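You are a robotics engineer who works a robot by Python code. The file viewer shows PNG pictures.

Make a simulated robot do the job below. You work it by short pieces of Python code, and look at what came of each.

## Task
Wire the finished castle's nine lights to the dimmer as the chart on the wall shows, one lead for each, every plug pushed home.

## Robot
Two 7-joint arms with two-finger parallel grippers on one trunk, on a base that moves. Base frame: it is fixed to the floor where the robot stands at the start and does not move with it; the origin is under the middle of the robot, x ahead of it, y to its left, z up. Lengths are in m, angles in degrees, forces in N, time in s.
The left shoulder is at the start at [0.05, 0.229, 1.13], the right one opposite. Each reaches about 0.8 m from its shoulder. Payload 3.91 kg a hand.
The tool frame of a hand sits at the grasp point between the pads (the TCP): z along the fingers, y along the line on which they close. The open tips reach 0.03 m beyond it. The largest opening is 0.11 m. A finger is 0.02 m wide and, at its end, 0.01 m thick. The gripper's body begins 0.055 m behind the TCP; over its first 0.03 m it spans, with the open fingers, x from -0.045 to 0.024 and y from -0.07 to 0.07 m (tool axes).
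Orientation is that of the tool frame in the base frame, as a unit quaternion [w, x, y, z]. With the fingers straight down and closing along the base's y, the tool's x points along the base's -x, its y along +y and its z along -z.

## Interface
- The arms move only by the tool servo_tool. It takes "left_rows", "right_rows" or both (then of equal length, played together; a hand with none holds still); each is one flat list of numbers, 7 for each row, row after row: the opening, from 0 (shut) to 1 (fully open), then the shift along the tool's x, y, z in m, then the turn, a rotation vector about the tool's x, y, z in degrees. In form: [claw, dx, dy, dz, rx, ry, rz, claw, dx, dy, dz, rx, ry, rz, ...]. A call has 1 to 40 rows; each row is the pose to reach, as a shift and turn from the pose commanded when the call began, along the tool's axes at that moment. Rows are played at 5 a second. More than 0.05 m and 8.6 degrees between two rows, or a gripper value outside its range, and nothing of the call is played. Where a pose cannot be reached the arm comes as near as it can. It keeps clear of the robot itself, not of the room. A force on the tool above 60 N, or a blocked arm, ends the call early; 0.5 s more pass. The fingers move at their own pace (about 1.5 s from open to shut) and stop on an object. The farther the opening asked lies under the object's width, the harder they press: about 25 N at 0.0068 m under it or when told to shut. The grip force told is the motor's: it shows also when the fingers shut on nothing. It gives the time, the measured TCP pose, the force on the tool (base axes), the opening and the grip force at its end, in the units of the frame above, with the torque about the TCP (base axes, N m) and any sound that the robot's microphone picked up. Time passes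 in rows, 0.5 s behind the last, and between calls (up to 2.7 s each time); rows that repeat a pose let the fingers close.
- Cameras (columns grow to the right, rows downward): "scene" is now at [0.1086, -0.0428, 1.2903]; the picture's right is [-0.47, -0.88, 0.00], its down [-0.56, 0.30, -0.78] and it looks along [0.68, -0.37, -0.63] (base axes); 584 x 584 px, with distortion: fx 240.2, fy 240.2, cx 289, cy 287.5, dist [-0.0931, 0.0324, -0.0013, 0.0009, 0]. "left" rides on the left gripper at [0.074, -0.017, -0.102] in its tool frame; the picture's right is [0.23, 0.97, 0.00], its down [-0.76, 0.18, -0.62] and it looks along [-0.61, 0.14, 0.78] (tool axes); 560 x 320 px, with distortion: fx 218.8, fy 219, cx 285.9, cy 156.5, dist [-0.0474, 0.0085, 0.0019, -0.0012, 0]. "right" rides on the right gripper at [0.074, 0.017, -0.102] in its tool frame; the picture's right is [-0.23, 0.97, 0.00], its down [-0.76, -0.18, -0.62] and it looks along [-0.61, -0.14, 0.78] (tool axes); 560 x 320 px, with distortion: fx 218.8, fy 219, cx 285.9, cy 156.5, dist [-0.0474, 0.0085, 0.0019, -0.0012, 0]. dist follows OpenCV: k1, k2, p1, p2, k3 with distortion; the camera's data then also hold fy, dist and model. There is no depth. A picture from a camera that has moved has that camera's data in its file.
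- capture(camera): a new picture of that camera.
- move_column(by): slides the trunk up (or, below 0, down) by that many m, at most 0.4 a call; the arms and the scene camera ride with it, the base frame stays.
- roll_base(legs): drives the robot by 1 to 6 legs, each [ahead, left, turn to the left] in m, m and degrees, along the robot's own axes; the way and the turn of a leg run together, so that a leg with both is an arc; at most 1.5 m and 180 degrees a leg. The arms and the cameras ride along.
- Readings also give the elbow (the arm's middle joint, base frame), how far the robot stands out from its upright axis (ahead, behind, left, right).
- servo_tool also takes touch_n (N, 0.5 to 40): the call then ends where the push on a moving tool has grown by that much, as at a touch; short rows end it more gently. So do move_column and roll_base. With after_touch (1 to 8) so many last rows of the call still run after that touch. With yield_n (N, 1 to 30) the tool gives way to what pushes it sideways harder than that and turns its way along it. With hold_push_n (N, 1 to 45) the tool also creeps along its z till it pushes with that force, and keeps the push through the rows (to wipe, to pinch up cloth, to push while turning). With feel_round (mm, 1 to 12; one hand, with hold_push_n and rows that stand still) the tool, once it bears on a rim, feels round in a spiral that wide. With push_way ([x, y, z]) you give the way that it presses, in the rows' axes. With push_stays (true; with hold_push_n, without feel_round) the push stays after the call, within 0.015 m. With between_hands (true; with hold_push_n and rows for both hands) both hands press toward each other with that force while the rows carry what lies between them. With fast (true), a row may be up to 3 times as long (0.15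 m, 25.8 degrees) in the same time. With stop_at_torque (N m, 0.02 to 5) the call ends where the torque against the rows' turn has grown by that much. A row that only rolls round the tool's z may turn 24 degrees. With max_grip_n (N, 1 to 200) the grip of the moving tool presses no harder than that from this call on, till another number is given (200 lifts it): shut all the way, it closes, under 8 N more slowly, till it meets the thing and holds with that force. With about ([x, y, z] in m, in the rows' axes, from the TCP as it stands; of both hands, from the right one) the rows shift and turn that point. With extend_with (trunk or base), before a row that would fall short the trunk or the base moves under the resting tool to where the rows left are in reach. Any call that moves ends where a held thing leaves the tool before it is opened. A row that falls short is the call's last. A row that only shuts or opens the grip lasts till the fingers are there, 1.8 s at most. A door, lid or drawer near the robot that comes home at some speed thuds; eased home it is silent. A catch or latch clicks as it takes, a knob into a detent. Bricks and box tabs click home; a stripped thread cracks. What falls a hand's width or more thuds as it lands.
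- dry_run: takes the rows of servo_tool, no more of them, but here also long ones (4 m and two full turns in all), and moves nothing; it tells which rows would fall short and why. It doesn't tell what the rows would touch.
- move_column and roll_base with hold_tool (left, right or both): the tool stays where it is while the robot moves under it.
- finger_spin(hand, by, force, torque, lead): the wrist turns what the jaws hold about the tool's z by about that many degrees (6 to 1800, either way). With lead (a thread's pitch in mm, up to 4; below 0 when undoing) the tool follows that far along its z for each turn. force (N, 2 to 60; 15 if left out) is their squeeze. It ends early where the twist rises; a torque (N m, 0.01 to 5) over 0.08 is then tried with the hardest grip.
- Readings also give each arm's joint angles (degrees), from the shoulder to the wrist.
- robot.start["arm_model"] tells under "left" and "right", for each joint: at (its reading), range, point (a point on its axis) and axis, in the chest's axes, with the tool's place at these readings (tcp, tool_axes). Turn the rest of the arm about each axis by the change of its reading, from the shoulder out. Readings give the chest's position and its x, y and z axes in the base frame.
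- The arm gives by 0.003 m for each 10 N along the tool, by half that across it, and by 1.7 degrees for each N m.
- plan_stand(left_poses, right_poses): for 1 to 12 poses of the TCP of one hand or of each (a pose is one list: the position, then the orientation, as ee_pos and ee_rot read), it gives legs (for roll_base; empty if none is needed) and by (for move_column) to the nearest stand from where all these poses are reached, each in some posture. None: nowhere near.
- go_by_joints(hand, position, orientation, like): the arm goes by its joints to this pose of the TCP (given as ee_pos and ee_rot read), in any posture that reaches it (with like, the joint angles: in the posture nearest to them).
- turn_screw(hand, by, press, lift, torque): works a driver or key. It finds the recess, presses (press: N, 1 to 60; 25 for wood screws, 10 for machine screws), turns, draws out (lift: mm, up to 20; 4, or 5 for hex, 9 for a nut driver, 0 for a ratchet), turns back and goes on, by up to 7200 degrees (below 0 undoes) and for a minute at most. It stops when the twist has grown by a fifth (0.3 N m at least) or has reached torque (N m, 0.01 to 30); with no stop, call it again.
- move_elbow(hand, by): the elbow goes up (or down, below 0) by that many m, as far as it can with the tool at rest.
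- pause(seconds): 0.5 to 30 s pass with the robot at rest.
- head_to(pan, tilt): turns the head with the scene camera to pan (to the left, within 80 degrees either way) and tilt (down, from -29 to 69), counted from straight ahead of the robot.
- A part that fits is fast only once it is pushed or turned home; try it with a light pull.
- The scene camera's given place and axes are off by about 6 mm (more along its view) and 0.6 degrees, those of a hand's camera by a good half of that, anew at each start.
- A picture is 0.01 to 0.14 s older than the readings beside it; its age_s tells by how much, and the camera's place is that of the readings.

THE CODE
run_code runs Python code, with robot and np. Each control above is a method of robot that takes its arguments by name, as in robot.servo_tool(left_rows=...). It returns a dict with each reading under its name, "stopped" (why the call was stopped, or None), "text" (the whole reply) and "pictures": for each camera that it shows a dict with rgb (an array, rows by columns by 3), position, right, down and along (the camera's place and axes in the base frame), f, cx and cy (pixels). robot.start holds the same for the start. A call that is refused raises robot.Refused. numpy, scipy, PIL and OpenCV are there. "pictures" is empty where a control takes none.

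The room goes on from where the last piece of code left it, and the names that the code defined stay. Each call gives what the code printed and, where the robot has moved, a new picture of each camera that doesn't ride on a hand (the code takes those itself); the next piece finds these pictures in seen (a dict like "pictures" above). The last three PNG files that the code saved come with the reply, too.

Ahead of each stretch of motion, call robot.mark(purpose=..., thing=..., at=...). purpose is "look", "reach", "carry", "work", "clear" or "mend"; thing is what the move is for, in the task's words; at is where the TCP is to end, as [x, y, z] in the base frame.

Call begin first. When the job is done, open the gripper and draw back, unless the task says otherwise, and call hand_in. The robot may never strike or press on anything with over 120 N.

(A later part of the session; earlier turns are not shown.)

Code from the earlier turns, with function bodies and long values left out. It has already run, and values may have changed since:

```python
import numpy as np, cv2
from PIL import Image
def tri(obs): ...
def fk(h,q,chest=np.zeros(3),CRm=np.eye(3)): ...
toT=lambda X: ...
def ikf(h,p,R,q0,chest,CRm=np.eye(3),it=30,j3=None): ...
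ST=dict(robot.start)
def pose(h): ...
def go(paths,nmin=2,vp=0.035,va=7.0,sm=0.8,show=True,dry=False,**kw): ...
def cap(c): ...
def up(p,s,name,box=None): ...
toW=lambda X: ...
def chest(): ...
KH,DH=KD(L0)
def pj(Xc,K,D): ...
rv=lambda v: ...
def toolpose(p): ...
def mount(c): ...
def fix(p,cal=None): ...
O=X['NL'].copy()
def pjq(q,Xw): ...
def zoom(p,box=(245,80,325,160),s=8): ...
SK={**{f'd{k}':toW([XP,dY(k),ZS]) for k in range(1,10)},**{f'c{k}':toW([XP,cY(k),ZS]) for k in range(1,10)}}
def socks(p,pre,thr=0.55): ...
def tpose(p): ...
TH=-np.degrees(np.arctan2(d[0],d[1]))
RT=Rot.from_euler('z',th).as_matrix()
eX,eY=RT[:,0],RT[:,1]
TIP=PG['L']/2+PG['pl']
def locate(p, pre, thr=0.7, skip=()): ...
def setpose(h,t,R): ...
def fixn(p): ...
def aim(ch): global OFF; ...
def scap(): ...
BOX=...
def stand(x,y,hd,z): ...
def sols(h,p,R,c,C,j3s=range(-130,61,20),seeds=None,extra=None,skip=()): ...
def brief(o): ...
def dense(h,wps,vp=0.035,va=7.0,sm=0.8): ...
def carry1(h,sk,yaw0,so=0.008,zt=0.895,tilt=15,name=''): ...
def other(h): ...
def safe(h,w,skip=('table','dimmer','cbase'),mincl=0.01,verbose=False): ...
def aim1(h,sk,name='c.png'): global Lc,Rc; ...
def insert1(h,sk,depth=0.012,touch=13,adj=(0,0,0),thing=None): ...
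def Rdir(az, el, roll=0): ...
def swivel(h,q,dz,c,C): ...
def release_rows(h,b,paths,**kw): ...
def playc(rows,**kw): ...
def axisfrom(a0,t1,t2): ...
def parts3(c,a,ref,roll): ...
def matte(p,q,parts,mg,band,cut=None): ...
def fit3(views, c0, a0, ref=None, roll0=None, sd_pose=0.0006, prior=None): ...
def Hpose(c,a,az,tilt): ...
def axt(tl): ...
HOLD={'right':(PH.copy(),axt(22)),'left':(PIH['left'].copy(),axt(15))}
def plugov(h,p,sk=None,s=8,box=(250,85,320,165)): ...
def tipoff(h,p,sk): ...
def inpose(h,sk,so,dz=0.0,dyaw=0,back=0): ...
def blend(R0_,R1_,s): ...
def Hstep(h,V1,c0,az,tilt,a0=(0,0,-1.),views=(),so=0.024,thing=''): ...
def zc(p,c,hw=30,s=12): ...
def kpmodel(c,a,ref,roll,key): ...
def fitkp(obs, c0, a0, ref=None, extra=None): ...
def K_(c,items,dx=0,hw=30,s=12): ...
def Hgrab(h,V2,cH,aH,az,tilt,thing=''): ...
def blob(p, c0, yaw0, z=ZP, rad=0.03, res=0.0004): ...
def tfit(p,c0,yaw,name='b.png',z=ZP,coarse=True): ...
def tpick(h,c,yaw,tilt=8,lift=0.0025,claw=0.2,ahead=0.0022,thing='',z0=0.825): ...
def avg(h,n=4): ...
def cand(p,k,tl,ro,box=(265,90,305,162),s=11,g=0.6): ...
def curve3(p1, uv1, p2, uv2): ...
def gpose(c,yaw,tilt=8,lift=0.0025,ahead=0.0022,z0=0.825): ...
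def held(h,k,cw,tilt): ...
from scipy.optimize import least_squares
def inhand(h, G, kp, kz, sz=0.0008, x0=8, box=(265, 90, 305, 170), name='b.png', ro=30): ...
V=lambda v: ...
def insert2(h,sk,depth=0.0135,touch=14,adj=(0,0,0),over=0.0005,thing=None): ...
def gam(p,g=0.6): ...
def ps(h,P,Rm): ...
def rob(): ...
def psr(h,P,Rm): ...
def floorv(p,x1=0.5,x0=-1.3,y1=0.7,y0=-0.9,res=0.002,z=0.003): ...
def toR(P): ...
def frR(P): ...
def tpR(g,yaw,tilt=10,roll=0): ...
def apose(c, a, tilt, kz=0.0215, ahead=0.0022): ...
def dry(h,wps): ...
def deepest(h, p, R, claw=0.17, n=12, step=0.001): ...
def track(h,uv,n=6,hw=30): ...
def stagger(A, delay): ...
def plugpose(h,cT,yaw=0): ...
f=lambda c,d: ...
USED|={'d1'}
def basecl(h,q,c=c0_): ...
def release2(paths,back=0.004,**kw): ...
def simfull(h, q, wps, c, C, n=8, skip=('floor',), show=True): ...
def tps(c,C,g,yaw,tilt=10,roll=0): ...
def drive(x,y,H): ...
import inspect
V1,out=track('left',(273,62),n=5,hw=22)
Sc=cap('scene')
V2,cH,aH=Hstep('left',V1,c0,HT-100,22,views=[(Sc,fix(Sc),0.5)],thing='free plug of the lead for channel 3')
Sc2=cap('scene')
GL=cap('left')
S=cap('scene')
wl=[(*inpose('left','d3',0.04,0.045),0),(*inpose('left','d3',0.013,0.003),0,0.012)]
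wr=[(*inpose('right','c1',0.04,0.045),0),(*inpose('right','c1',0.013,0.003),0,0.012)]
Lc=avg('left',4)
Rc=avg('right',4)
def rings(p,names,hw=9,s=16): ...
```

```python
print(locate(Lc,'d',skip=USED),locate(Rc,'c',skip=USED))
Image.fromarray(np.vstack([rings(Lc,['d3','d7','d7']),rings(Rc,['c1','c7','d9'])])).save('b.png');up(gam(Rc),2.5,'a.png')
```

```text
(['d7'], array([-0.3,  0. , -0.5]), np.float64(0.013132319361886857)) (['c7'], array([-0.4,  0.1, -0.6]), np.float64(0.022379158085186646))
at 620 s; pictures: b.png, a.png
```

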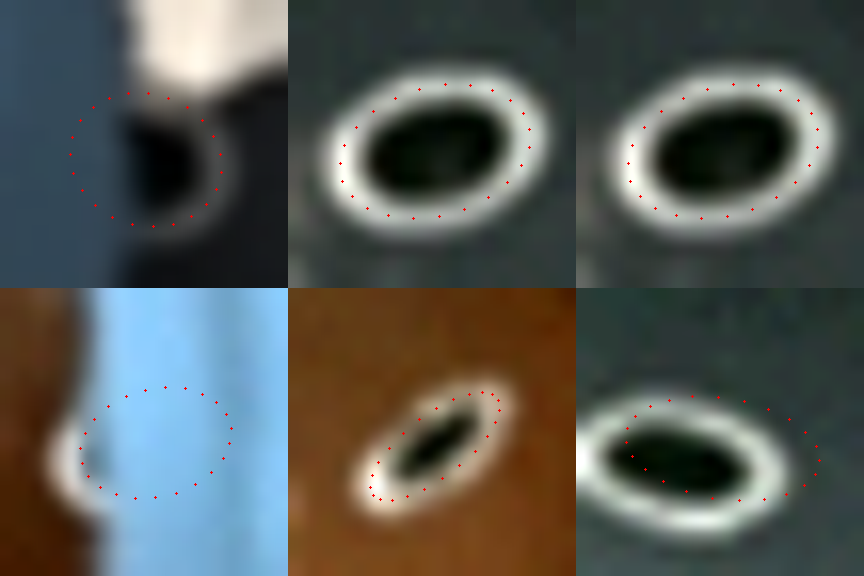

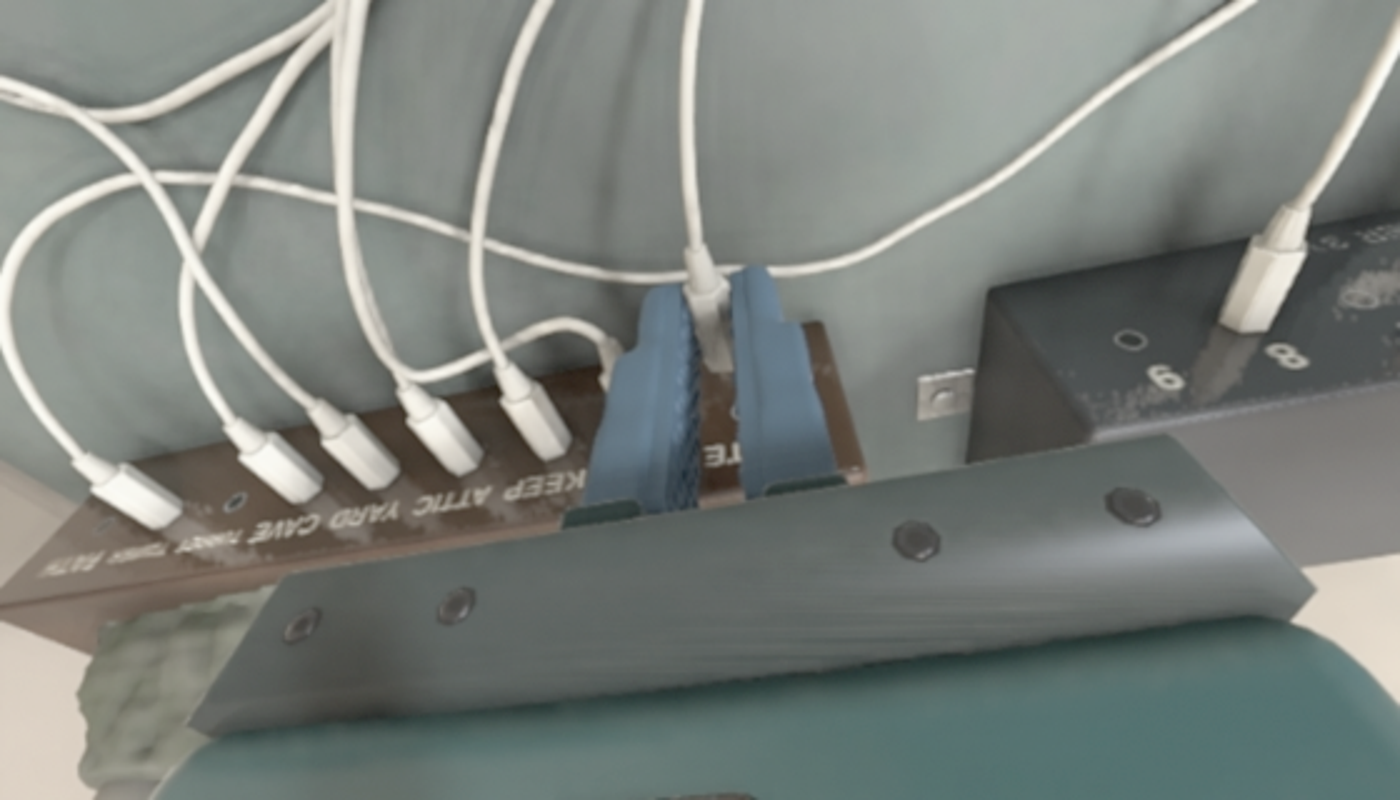

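```python
def locate(p,pre,thr=0.7,skip=(),extra={}):
    ob={k:v for pr in 'cd' for k,v in socks(p,pr,thr).items() if k not in skip};t,R=toolpose(p);m=mount(p['cam'])
    ob.update({k:(np.array(v),) for k,v in extra.items()})
    Xs=np.array([SK[k] for k in ob]);uv=np.array([v[0] for v in ob.values()])
    def f(n):
        tt=t+n[:3];RR=R@rv(n[3:]);r=[n/np.r_[[0.0012]*3,[0.0015]*3]]
        if len(ob): r.append(((pj((Xs-(tt+RR@m[0]))@(RR@m[1]),KH,DH)-uv)/0.2).ravel())
        return np.concatenate(r)
    s=least_squares(f,np.zeros(6),x_scale=0.001,loss='soft_l1',f_scale=2);p['nz']=s.x
    return list(ob),(s.x[:3]@RT*1000).round(1),round(float(np.abs(s.fun[6:]).max()*0.2),2) if len(ob) else 0
print(locate(Lc,'d',skip=USED),locate(Rc,'c',skip=USED))
Image.fromarray(np.vstack([rings(Lc,['d3','d7','d7']),rings(Rc,['c1','c7','d9'])])).save('b.png')
for h,p,s in(('left',Lc,'d3'),('right',Rc,'c1')):
    OFF[h]=tipoff(h,p,s)[0];setpose(h,*tpose(p));print(h,OFF[h]*1000)
r=insert2('left','d3',adj=(0,0.0002,0.0002),thing='plug into dimmer channel 3')
```

```text
(['d7'], array([-0.3,  0. , -0.5]), 0.01) (['c7', 'd9'], array([-1.4,  1.5,  0. ]), 0.04)
left [12.9349  1.2361 -3.4283]
right [13.4351  0.0943 -2.4685]
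t 623.5 stopped: stopped in row 14 (left hand): the force on the tool changed by as much as was asked; the commanded pose now lies on the row's line, as far along as the tool got
  extra {"left joints allow a turn about the tool's z of": [230.0, -120.0], 'heard': 'snap', 'stopped in row 14 (left hand)': "the force on the tool changed by as much as was asked; the commanded pose now lies on the row's line, as far along as the tool got"}
  left [0.7496, -0.1522, 0.8802] F [-4.1, 0.8, 2.1] op 0.0105 24.7 q [  81.    9. -100.   62.   68.  -62.   56.] elb [0.4964, 0.0826, 1.1345]
  right [0.6971, -0.4469, 0.8859] F [-0.3, -0.8, -0.9] op 0.0106 25.4 q [ 65.  39. -69.  73.  68. -85.  37.] elb [0.4137, -0.5808, 1.087]
left (['d7'], array([-0.5, -0.6,  0.1]), 0.01) off [-7.9 -0.2 -1. ] axis [ 1.    -0.002 -0.007] F [-4.2  0.3  2.1]
stopped in row 14 (left hand): the force on the tool changed by as much as was asked; the commanded pose now lies on the row's line, as far along as the tool got HEARD snap torque [0.0199 0.0024 0.02  ]
at 624 s; pictures: scene, b.png, a.png, c.png
```

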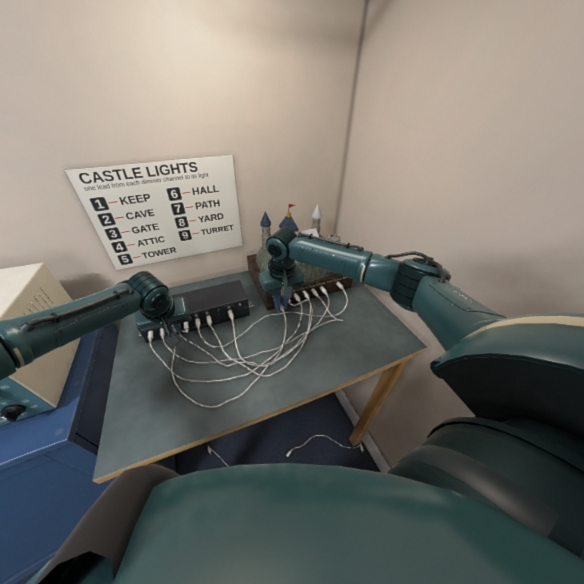

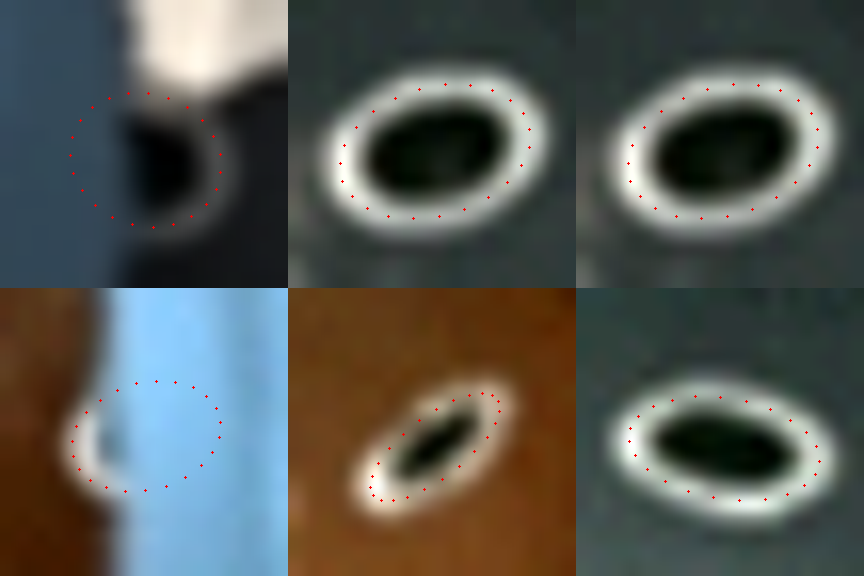

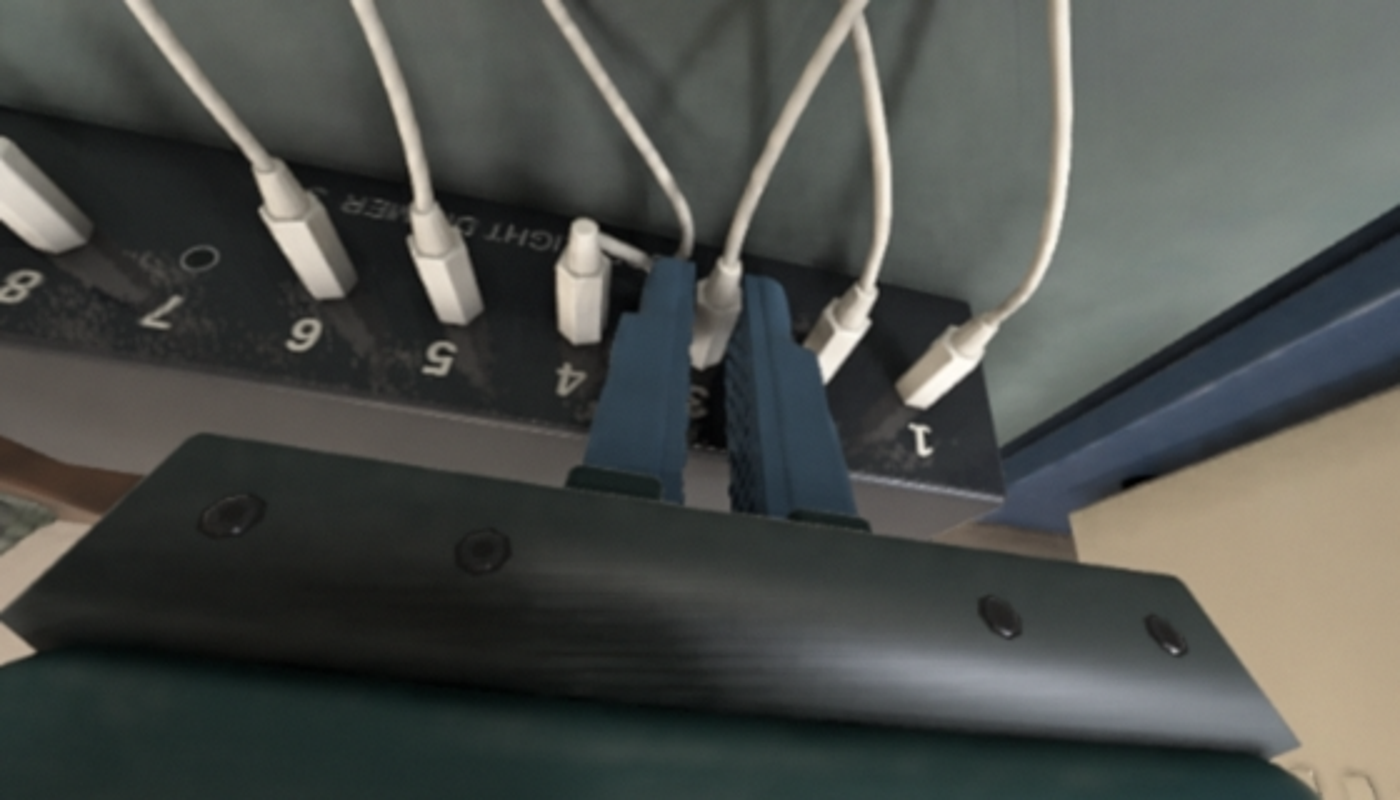

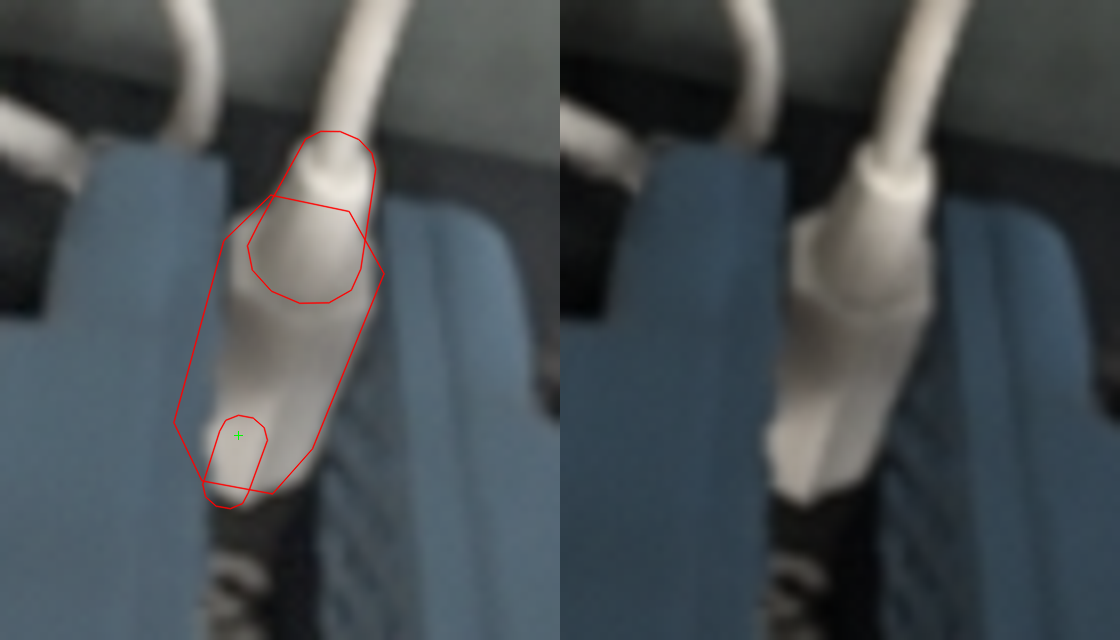

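```python
USED|={'d3'}
Rc=avg('right',2);print(locate(Rc,'c',skip=USED));OFF['right']=tipoff('right',Rc,'c1')[0];setpose('right',*tpose(Rc));print(OFF['right']*1000)
r=insert2('right','c1',thing='plug into the GATE socket')
```

```text
(['c7', 'd9'], array([-1.1,  0.7,  0.2]), 0.03)
[13.8623  0.2049 -2.9283]
t 631.1 stopped: stopped in row 14 (right hand): the force on the tool changed by as much as was asked; the commanded pose now lies on the row's line, as far along as the tool got
  extra {"right joints allow a turn about the tool's z of": [140.0, -200.0], 'heard': 'snap', 'stopped in row 14 (right hand)': "the force on the tool changed by as much as was asked; the commanded pose now lies on the row's line, as far along as the tool got"}
  left [0.7495, -0.1521, 0.88] F [-3.0, -0.6, 1.4] op 0.0105 24.9 q [  80.    9. -100.   63.   68.  -61.   56.] elb [0.4938, 0.0851, 1.1336]
  right [0.7218, -0.449, 0.8843] F [-3.6, 1.6, 1.7] op 0.0106 25.0 q [ 67.  34. -69.  64.  68. -85.  33.] elb [0.4315, -0.5624, 1.0905]
right (['d9'], array([-1.2,  0.6, -0.4]), 0.02) off [-10.   -1.5   0.2] axis [ 1.     0.002 -0.004] F [-3.8  1.2  1.7]
stopped in row 14 (right hand): the force on the tool changed by as much as was asked; the commanded pose now lies on the row's line, as far along as the tool got HEARD snap torque [0.0263 0.0333 0.02  ]
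at 632 s; pictures: scene, a.png, c.png
```

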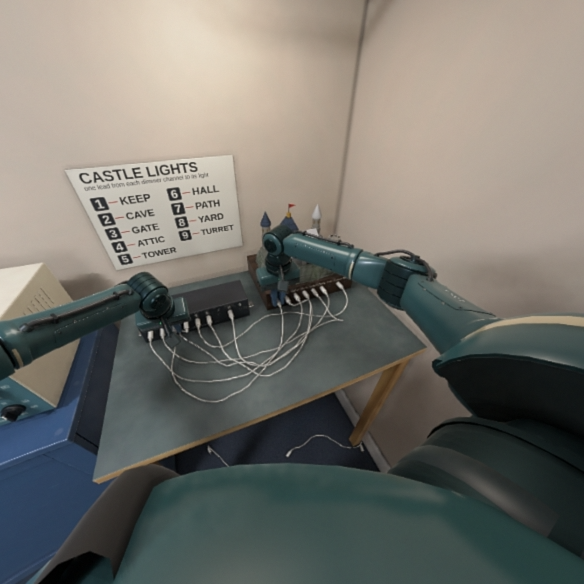

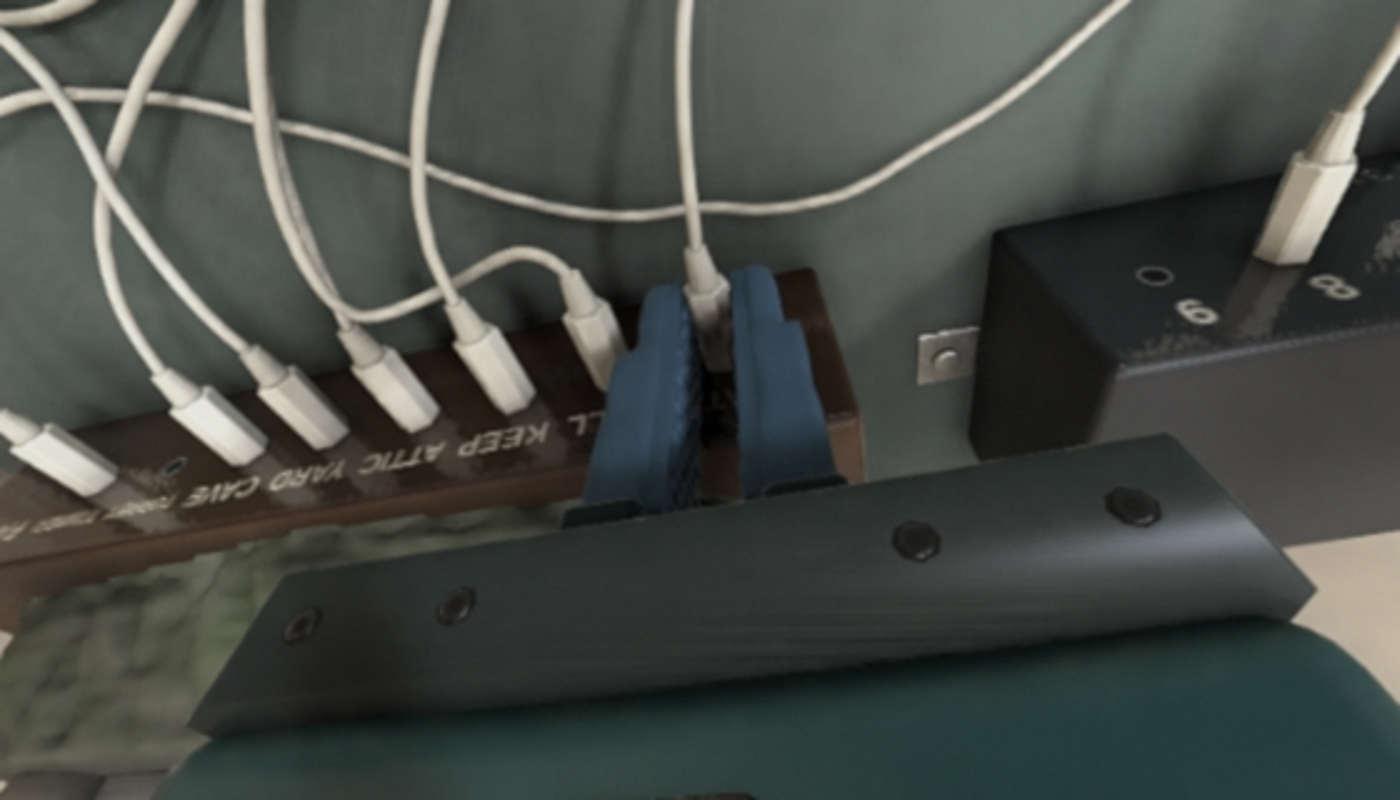

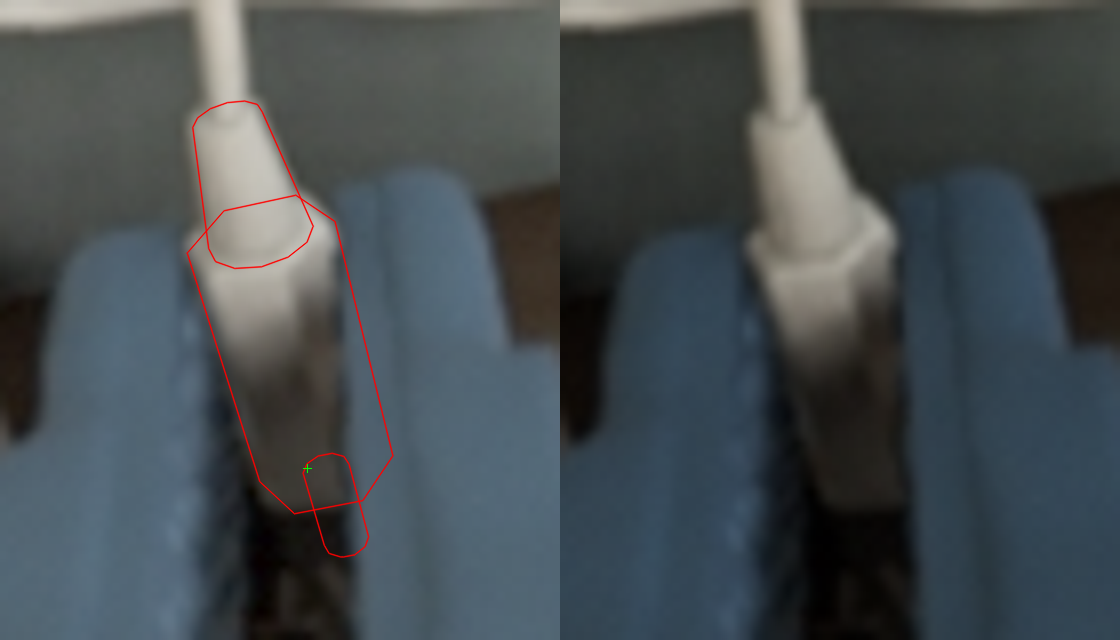

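```python
USED|={'c1'}
S=avg('scene',3)
Image.fromarray(np.hstack([floorv(Sc,0.45,-0.2,0.05,-0.85,0.001,0.008),floorv(S,0.45,-0.2,0.05,-0.85,0.001,0.008)])).save('a.png')
print(ST['stands out'],ST['trunk travel left (down, up)'])
c,C=chest();H0=dict(HOLD);qr=ST['right_joint angles'];ql=ST['left_joint angles']
HOLD['right']=(np.array([-0.002,0,0.021]),axt(7))
for st in [(-0.323,-0.258,5.6),(-0.323,-0.30,0),(-0.323,-0.28,-5),(-0.323,-0.26,-10),(-0.323,-0.33,0)]:
    c2,C2=stand(*st,c[2]);print(st)
    for dk,ck in(('d7','c9'),('d9','c7')):
        simfull('right',qr,[inpose('right',ck,-0.01)],c2,C2,skip=('table','dimmer','cbase','castle'),n=10)
        simfull('left',ql,[inpose('left',dk,-0.01)],c2,C2,skip=('table','dimmer','cbase'),n=10)
HOLD.update(H0)
```

```text
[0.631, 0.295, 0.327, 0.458] [-0.408, 0.095]
(-0.323, -0.258, 5.6)
    [ 65.  51. -64.  48.  75. -77.  -0.] margin (31, 6) room (0.034, 'wall:9') base (0.538, 17) step 4
    [  78.  -12. -100.   42.   69.  -63.   56.] margin (11, 2) room (0.106, 'castle:9') base (0.511, 8) step 3
    [ 64.  50. -65.  58.  73. -78.  11.] margin (31, 6) room (0.06, 'wall:2') base (0.536, 17) step 3
    [ 75. -34. -97.   8.  72. -60.  42.] margin (-50, 1) room (0.061, 'castle:9') base (0.511, 8) step 17
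(-0.323, -0.3, 0)
    [ 69.  40. -67.  46.  71. -78.   4.] margin (31, 6) room (0.034, 'wall:2') base (0.538, 17) step 3
    [  81.    6. -101.   62.   66.  -64.   64.] margin (29, 2) room (0.106, 'castle:9') base (0.511, 8) step 1
    [ 68.  38. -68.  55.  69. -80.  14.] margin (31, 6) room (0.043, 'wall:2') base (0.536, 17) step 2
    [  79.   -6. -100.   49.   67.  -65.   63.] margin (17, 2) room (0.059, 'castle:9') base (0.512, 8) step 2
(-0.323, -0.28, -5)
    [ 73.  28. -68.  29.  71. -77.  -6.] margin (27, 4) room (0.034, 'wall:9') base (0.539, 17) step 6
    [  81.   11. -101.   66.   65.  -65.   69.] margin (32, 2) room (0.096, 'castle:9') base (0.511, 8) step 1
    [ 71.  28. -69.  42.  69. -78.   7.] margin (31, 6) room (0.055, 'wall:2') base (0.537, 17) step 3
    [  80.   -1. -101.   54.   66.  -66.   68.] margin (22, 2) room (0.059, 'castle:9') base (0.513, 8) step 1
(-0.323, -0.26, -10)
    [ 75.  21. -69.  24.  71. -76.  -9.] margin (-50, 1) room (0.042, 'wall:9') base (0.54, 17) step 23
    [  81.   15. -102.   70.   64.  -66.   74.] margin (33, 2) room (0.08, 'castle:9') base (0.512, 8) step 2
    [ 75.  14. -69.  21.  70. -76.  -5.] margin (19, 4) room (0.057, 'wall:2') base (0.537, 17) step 9
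    [  80.    4. -101.   57.   66.  -67.   72.] margin (27, 2) room (0.058, 'castle:9') base (0.513, 8) step 2
(-0.323, -0.33, 0)
    [ 68.  39. -67.  51.  70. -79.   9.] margin (31, 6) room (0.007, 'wall:2') base (0.537, 17) step 3
    [  81.   11. -101.   66.   66.  -63.   64.] margin (32, 2) room (0.095, 'castle:9') base (0.511, 8) step 1
    [ 68.  36. -69.  57.  68. -80.  19.] margin (31, 6) room (0.021, 'wall:2') base (0.535, 17) step 1
    [  80.    0. -101.   56.   67.  -64.   64.] margin (23, 2) room (0.059, 'castle:9') base (0.512, 8) step 1
at 635 s; pictures: a.png
```

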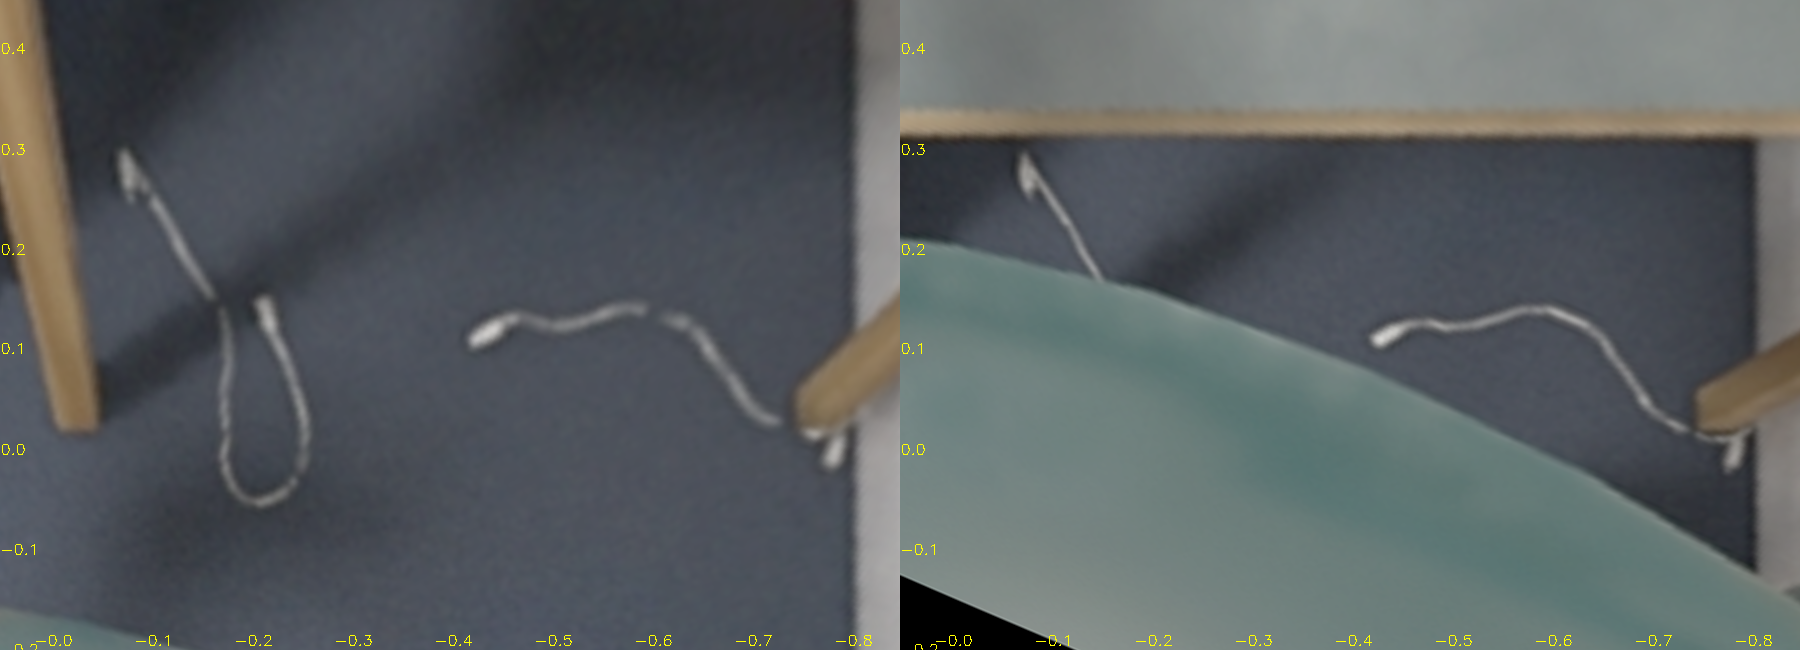

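```python
pts_=toW([0.03,-0.77,0.02]);ims=[]
for p in (V1,V2,GL,Sc,S):
    q=fixn(p) if p['cam']!='scene' else fix(p);u=pjq(q,pts_)[0].astype(int);ims.append(zc(gam(p),u,20,12))
Image.fromarray(np.vstack([np.hstack(ims[:3]),np.hstack(ims[3:]+[ims[0]*0])])).save('a.png')
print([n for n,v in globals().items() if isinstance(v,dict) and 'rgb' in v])
```

```text
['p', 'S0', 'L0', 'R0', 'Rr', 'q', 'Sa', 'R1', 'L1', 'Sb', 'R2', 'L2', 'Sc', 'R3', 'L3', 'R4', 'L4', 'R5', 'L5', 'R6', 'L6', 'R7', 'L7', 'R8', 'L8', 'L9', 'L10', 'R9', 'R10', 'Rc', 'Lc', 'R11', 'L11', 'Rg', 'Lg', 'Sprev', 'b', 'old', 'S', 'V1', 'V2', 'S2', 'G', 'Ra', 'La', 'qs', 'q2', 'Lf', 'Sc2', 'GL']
at 635 s; pictures: a.png
```

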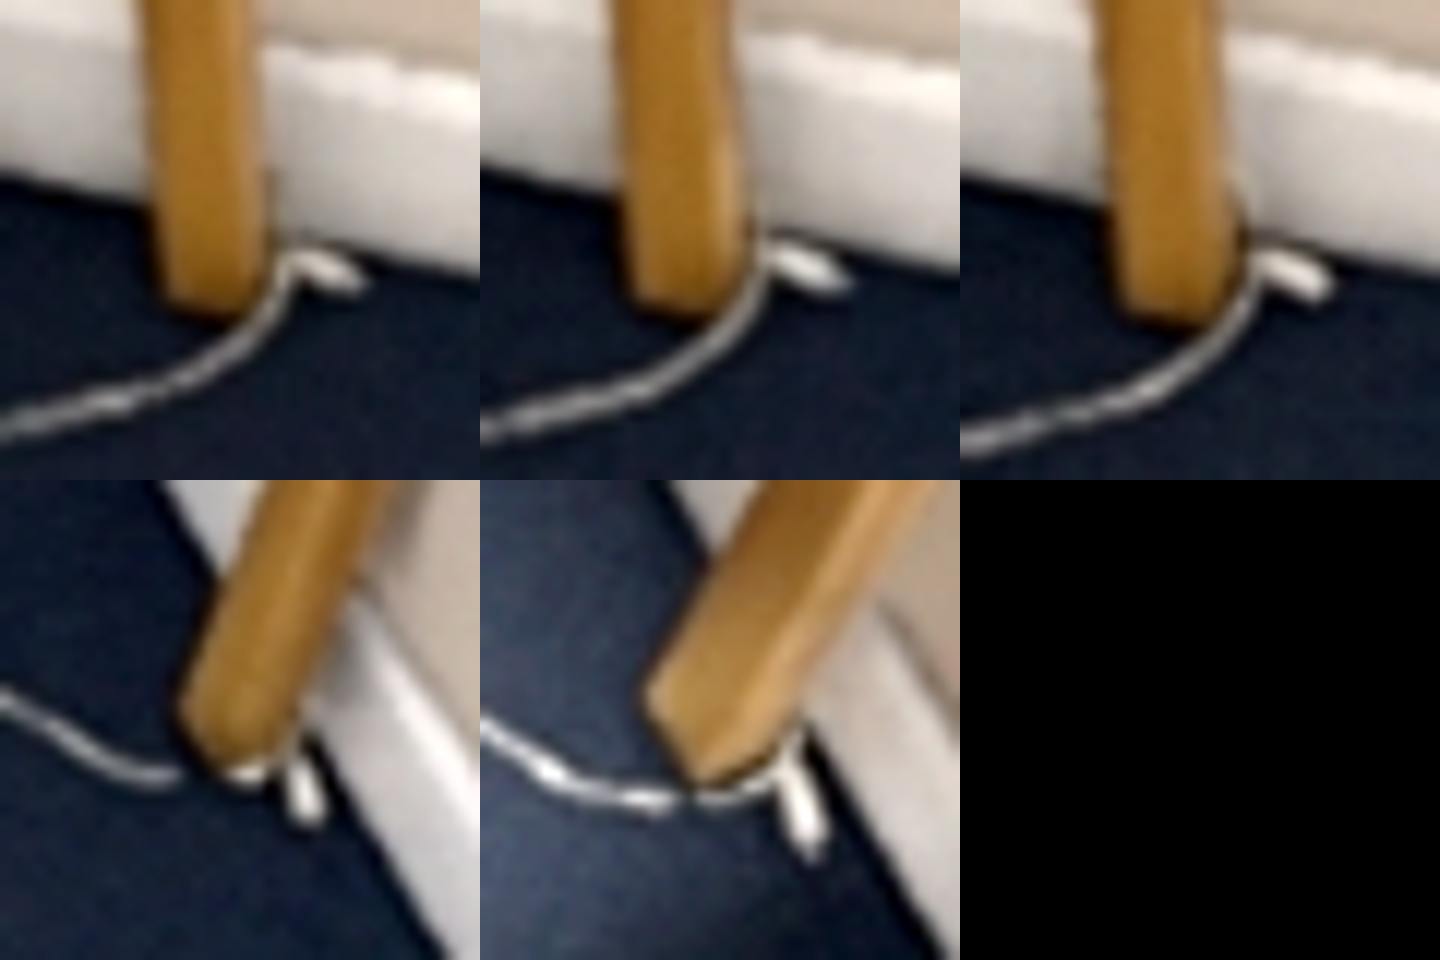

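```python
zc_=0.7795
def tabclear(h,q,c,C):
    t,R,pts,_=fk(h,q,c,C);P=np.array([pts[1]+(pts[3]-pts[1])*s for s in np.linspace(0,1,21)]);Pt=(P-O)@RT
    lo,hi=np.array(BOX['table'][0]),np.array(BOX['table'][1]);d=np.linalg.norm(np.maximum(np.maximum(lo-Pt,Pt-hi),0),axis=1)
    return round(float(d.min()),3),toT(pts[1]).round(3),toT(pts[3]).round(3)
qd=[-8,40,-77,40,-11,-25,153]
for nm,cT,yaw in(('G',(0.137,-0.212),8),('E',(0.115,-0.436),120)):
  for hd in(55,70,90):
    for tilt in(5,12):
      p,R,k,cw=gpose(cT,yaw,tilt,z0=0.0047);wr_=toT(p-R[:,2]*0.2)
      s_=rv([0,0,np.radians(hd)])@[0.05,-0.229,0];X0,Y0=-0.10-s_[0],wr_[1]-s_[1]
      c2,C2=stand(X0,Y0,hd,zc_);qd[6]=153-(yaw-hd+55)
      q,e,_=ikf('right',p,R,qd,c2,C2,it=80);print(nm,hd,tilt,round(X0,3),round(Y0,3),q.round(),round(e,4),tabclear('right',q,c2,C2))
print(robot.start['arm_model']['right']['point'][:3])
```

```text
G 55 5 -0.316 -0.125 [  23.   30. -130.   32.   58.    0.  113.] 0.0001 (0.057, array([-0.1  , -0.215,  0.78 ]), array([ 0.069, -0.216,  0.519]))
G 55 12 -0.316 -0.128 [ 10.  33. -88.  37.  14. -12. 121.] 0.0001 (0.062, array([-0.1  , -0.219,  0.78 ]), array([ 0.054, -0.266,  0.514]))
G 70 5 -0.332 -0.184 [  14.   34. -112.   31.   28.    0.  142.] 0.0 (0.057, array([-0.1  , -0.215,  0.78 ]), array([ 0.069, -0.217,  0.519]))
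G 70 12 -0.332 -0.187 [  6.  36. -87.  37.   6. -12. 143.] 0.0 (0.059, array([-0.1  , -0.219,  0.78 ]), array([ 0.064, -0.249,  0.517]))
G 90 5 -0.329 -0.265 [ -1.  37. -87.  32.  -4.   0. 174.] 0.0002 (0.057, array([-0.1  , -0.215,  0.78 ]), array([ 0.069, -0.218,  0.519]))
G 90 12 -0.329 -0.269 [ -2.  37. -83.  37.  -5. -12. 171.] 0.0 (0.057, array([-0.1  , -0.219,  0.78 ]), array([ 0.069, -0.226,  0.519]))
E 55 5 -0.316 -0.364 [  25.   26. -146.   28.   51.   13.   23.] 0.0001 (0.059, array([-0.1  , -0.455,  0.78 ]), array([ 0.064, -0.44 ,  0.516]))
E 55 12 -0.316 -0.388 [  20.   25. -133.   18.   33.   22.   32.] 0.0001 (0.064, array([-0.1  , -0.478,  0.78 ]), array([ 0.048, -0.475,  0.506]))
E 70 5 -0.332 -0.423 [  13.   34. -111.   28.   17.   11.   41.] 0.0 (0.058, array([-0.1  , -0.455,  0.78 ]), array([ 0.066, -0.457,  0.517]))
E 70 12 -0.332 -0.447 [  9.  31. -91.  18.  -1.  21.  42.] 0.0001 (0.065, array([-0.1  , -0.478,  0.78 ]), array([ 0.046, -0.488,  0.505]))
E 90 5 -0.329 -0.505 [ -6.  35. -68.  28. -21.  11.  63.] 0.0001 (0.059, array([-0.1  , -0.455,  0.78 ]), array([ 0.063, -0.473,  0.516]))
E 90 12 -0.329 -0.528 [ -8.  29. -37.  18. -39.  23.  53.] 0.0001 (0.068, array([-0.1  , -0.478,  0.78 ]), array([ 0.038, -0.499,  0.502]))
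[[0.05, -0.1646, 0.0], [0.05, -0.229, 0.0], [0.0445, -0.3216, 0.006]]
at 635 s; pictures: none, as the robot has not moved
```

```python
def armov(p,qj,c,C,s=2):
    q=fix(p);t,R,pts,ax=fk('right',qj,c,C);im=np.array(Image.fromarray(gam(p)['rgb']).resize((584*s,584*s),Image.BICUBIC));d=(pts[3]-pts[1]);L=np.linalg.norm(d);d/=L
    e1=np.cross(d,[0,0,1.]);e1/=np.linalg.norm(e1);e2=np.cross(d,e1);a=np.linspace(0,2*np.pi,90)
    for dist in(0.09,0.13,0.17,0.22):
        for r_,col in((0.05,(255,0,0)),(0.065,(255,255,0))):
            P=pts[1]+d*dist+r_*(np.outer(np.cos(a),e1)+np.outer(np.sin(a),e2));ok=(P-q['position'])@q['along']>0.05
            for x in (pjq(q,P[ok])+0.5)*s: cv2.circle(im,(int(x[0]),int(x[1])),1,col,-1)
    return im
c2,C2=stand(-0.65,-0.116,10,1.1868)
Image.fromarray(armov(Sc2,[112,16,-48,94,75,-97,43],c2,C2)).save('a.png')
# the table's front, drawn on the plane X'=0 and X'=0.02
def frontv(p,X,res=0.001):
    q=fix(p) if p['cam']=='scene' else fixn(p);Zg,Yg=np.meshgrid(np.arange(0.87,0.66,-res),np.arange(0.05,-0.85,-res),indexing='ij');P=np.c_[np.full(Zg.size,X),Yg.ravel(),Zg.ravel()]@RT.T+O
    uv=pjq(q,P).astype('f4');im=cv2.remap(gam(p)['rgb'],uv[:,0].reshape(Zg.shape),uv[:,1].reshape(Zg.shape),cv2.INTER_CUBIC)
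    for z in(0.825,0.8,0.75,0.7): cv2.putText(im,'-%.3f'%z,(400,int((0.87-z)/res)+4),0,0.4,(255,0,0),1)
    return im
Image.fromarray(np.vstack([frontv(Sc2,0),frontv(Sc2,0.02),frontv(S,0),frontv(S,0.02)])).resize((1350,1260)).save('b.png')
```

```text
at 635 s; pictures: a.png, b.png
```

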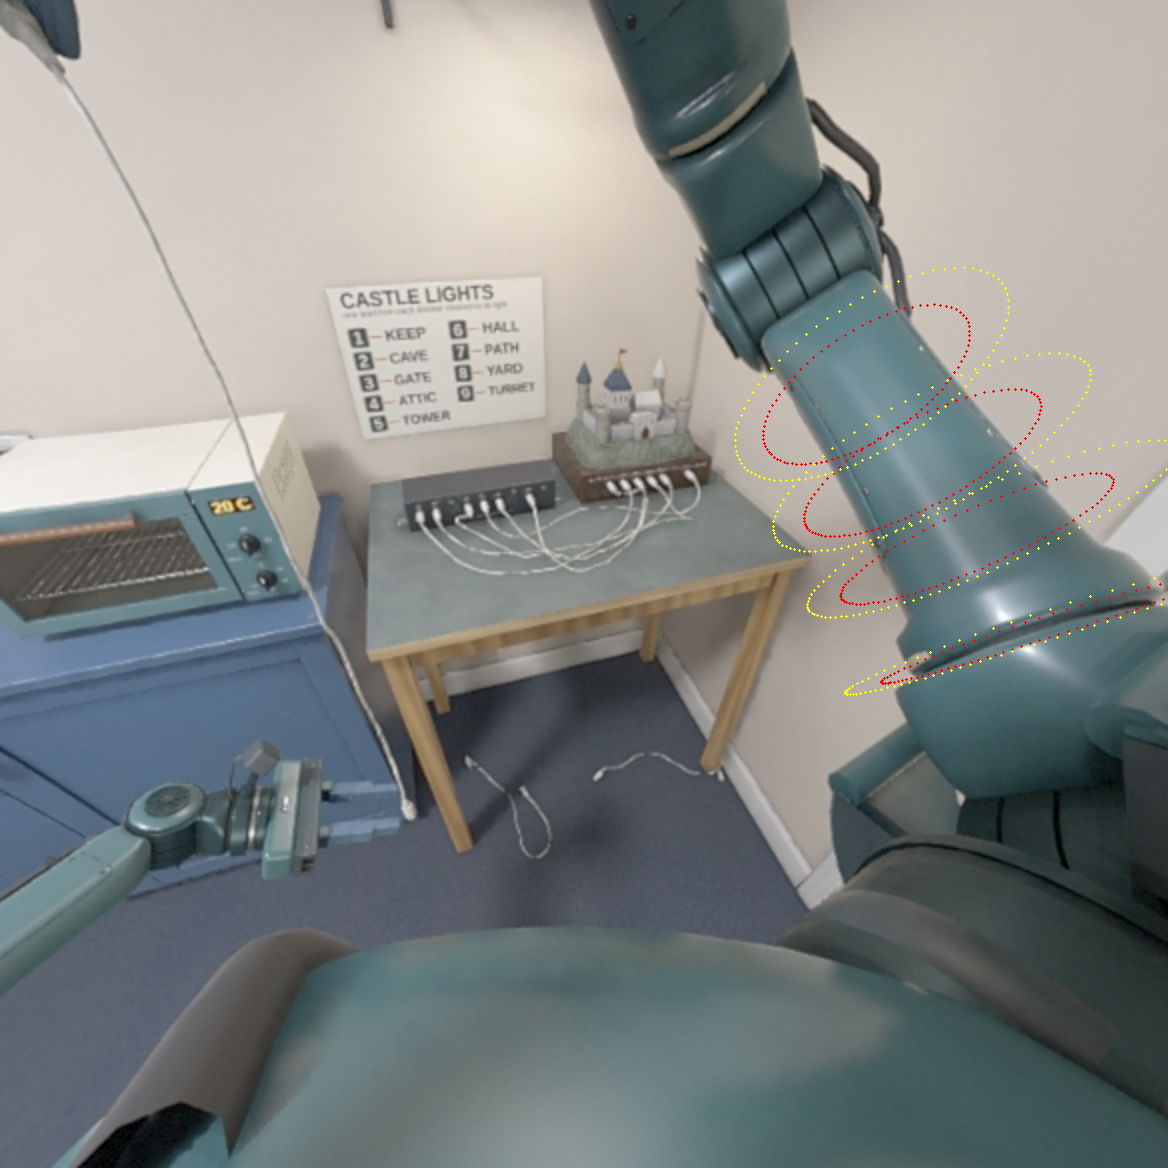

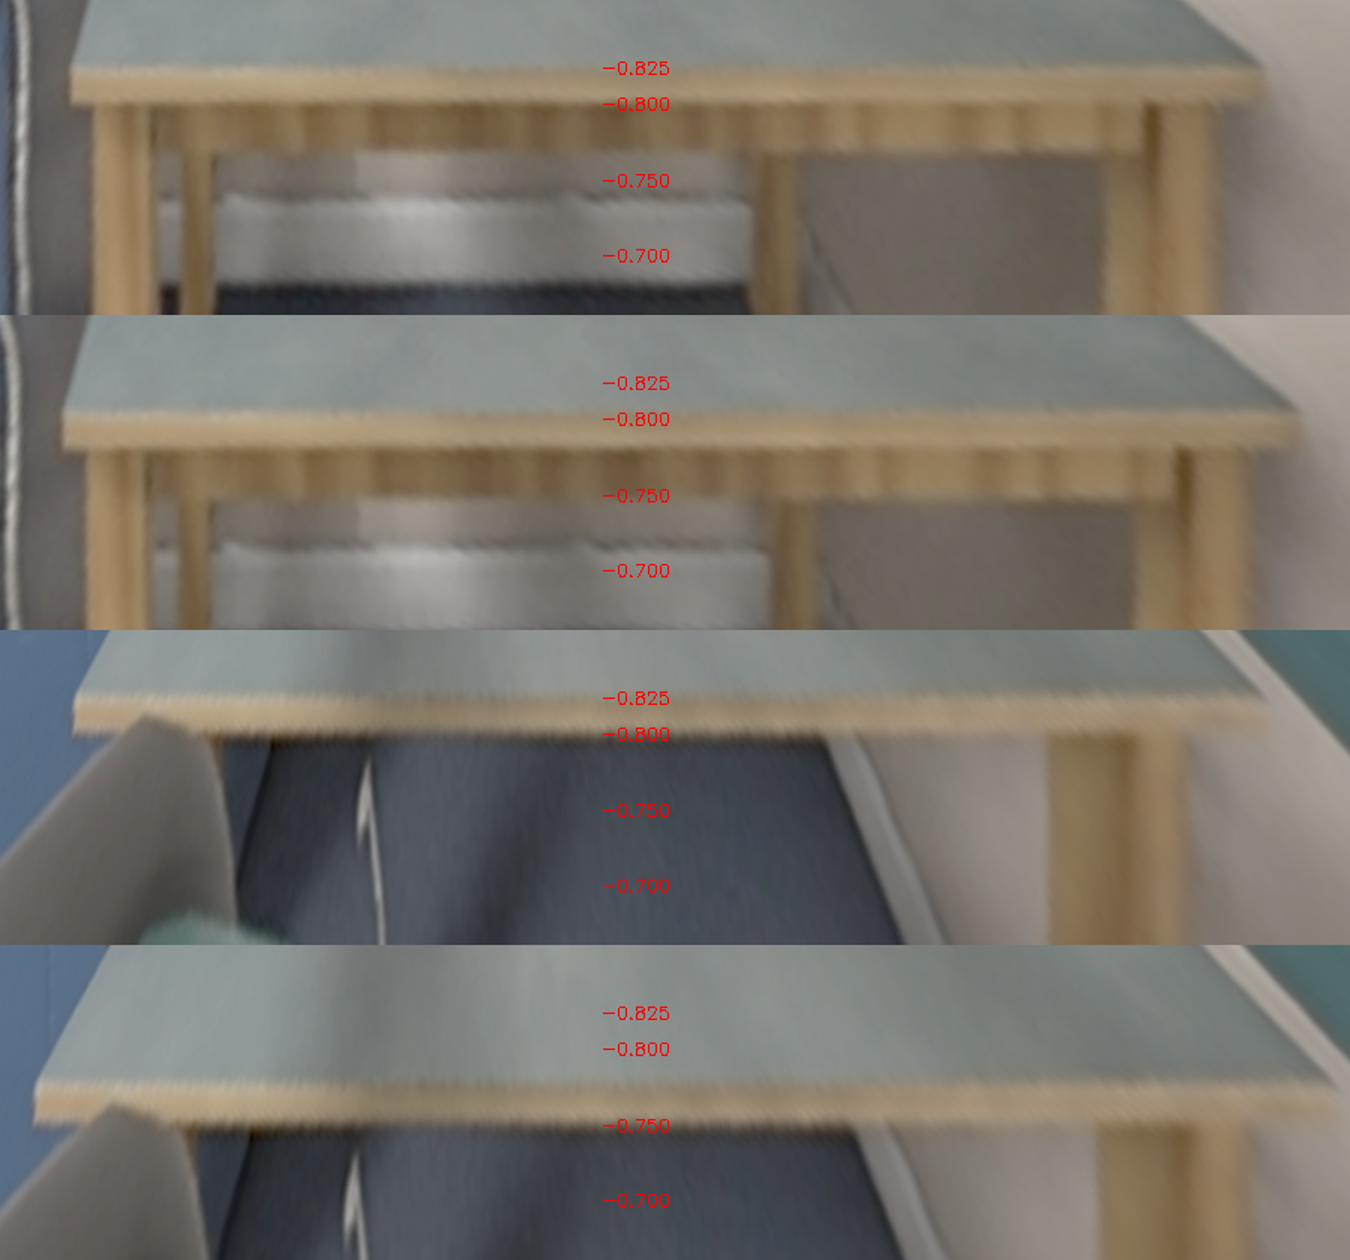

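```python
BOX['table']=([0,-0.796,0.795],[0.545,0.002,0.825]);BOX['apron']=([0.022,-0.775,0.735],[0.52,-0.02,0.80])
o,Rb=rob();HT=np.degrees(np.arctan2(Rb[1,0],Rb[0,0]))-TH
pl,Rl=pose('left');pr,Rr_=pose('right')
wl=[(pl+[0,0,0.035]-eX*0.006,Rl,0.2,0.018),(pl+[0,0,0.09]-eX*0.07,Rl,0.25),(frR([0.32,0.17,0.95]),Rdir(HT-100,52),0.3)]
wr=[(pr+[0,0,0.035]-eX*0.006,Rr_,0.2,0.018),(pr+[0,0,0.08]-eX*0.07,Rr_,0.2),(*tpR([0.42,-0.27,0.95],-25,15),0.2)]
safe('left',wl,verbose=True);safe('right',wr,skip=('table','dimmer','cbase','castle'),verbose=True)
rows=release2({'left':wl,'right':wr},back=0.0004,sm=0.6)
robot.mark(purpose='clear',thing='lead for channel 3 (GATE)',at=list(wr[-1][0]))
playc(rows);print(len(rows['left']))
S=cap('scene');Image.fromarray(zoom(gam(S),(120,260,380,420),6)).save('a.png')
```

```text
[ 84.  11. -99.  68.  69. -65.  58.] elbow [0.002 0.053 1.153] wrist [ 0.2   -0.164  1.09 ] (32.50850314670039, 2) (0.060107690254179405, 'apron:17')
    [ 90.  20. -98.  90.  69. -73.  69.] elbow [-0.01   0.096  1.187] wrist [ 0.136 -0.164  1.145] (32.50850314670039, 2) (0.060107690254179405, 'apron:17')
    [ 69.  73. -85. 127. 106. -57. 124.] elbow [-0.224  0.279  1.148] wrist [-0.017  0.066  1.1  ] (16.63943455927385, 4) (0.060107690254179405, 'apron:17')
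left [ 69.  73. -85. 127. 106. -57. 124.] ((16.63943455927385, 4), (0.060107690254179405, 'apron:17'))
    [ 69.  37. -68.  70.  69. -89.  35.] elbow [ 0.011 -0.62   1.102] wrist [ 0.267 -0.462  1.108] (26.000731402403787, 6) (0.0622923181123204, 'apron:17')
    [ 69.  47. -66.  91.  73. -96.  46.] elbow [-0.015 -0.665  1.113] wrist [ 0.203 -0.462  1.153] (19.288809613710796, 6) (0.0622923181123204, 'apron:17')
    [ 62.  61. -64. 124.  65. -96.  83.] elbow [-0.074 -0.722  1.118] wrist [ 0.068 -0.46   1.155] (18.99658801141085, 6) (0.025049876685902486, 'wall:2')
right [ 62.  61. -64. 124.  65. -96.  83.] ((18.99658801141085, 6), (0.025049876685902486, 'wall:2'))
t 642.0 stopped: None
  extra {"left joints allow a turn about the tool's z of": [290.0, -50.0], "right joints allow a turn about the tool's z of": [90.0, -260.0]}
  left [0.4616, -0.0025, 0.949] F [0.7, -0.1, 0.7] op 0.0331 0.2 q [ 69.  72. -86. 127. 106. -56. 124.] elb [0.2997, 0.3493, 1.1499]
  right [0.5485, -0.4444, 0.9711] F [-0.7, 0.1, 0.2] op 0.0214 0.1 q [ 61.  62. -64. 124.  64. -95.  82.] elb [0.331, -0.6651, 1.1199]
23
at 642 s; pictures: scene, a.png
```

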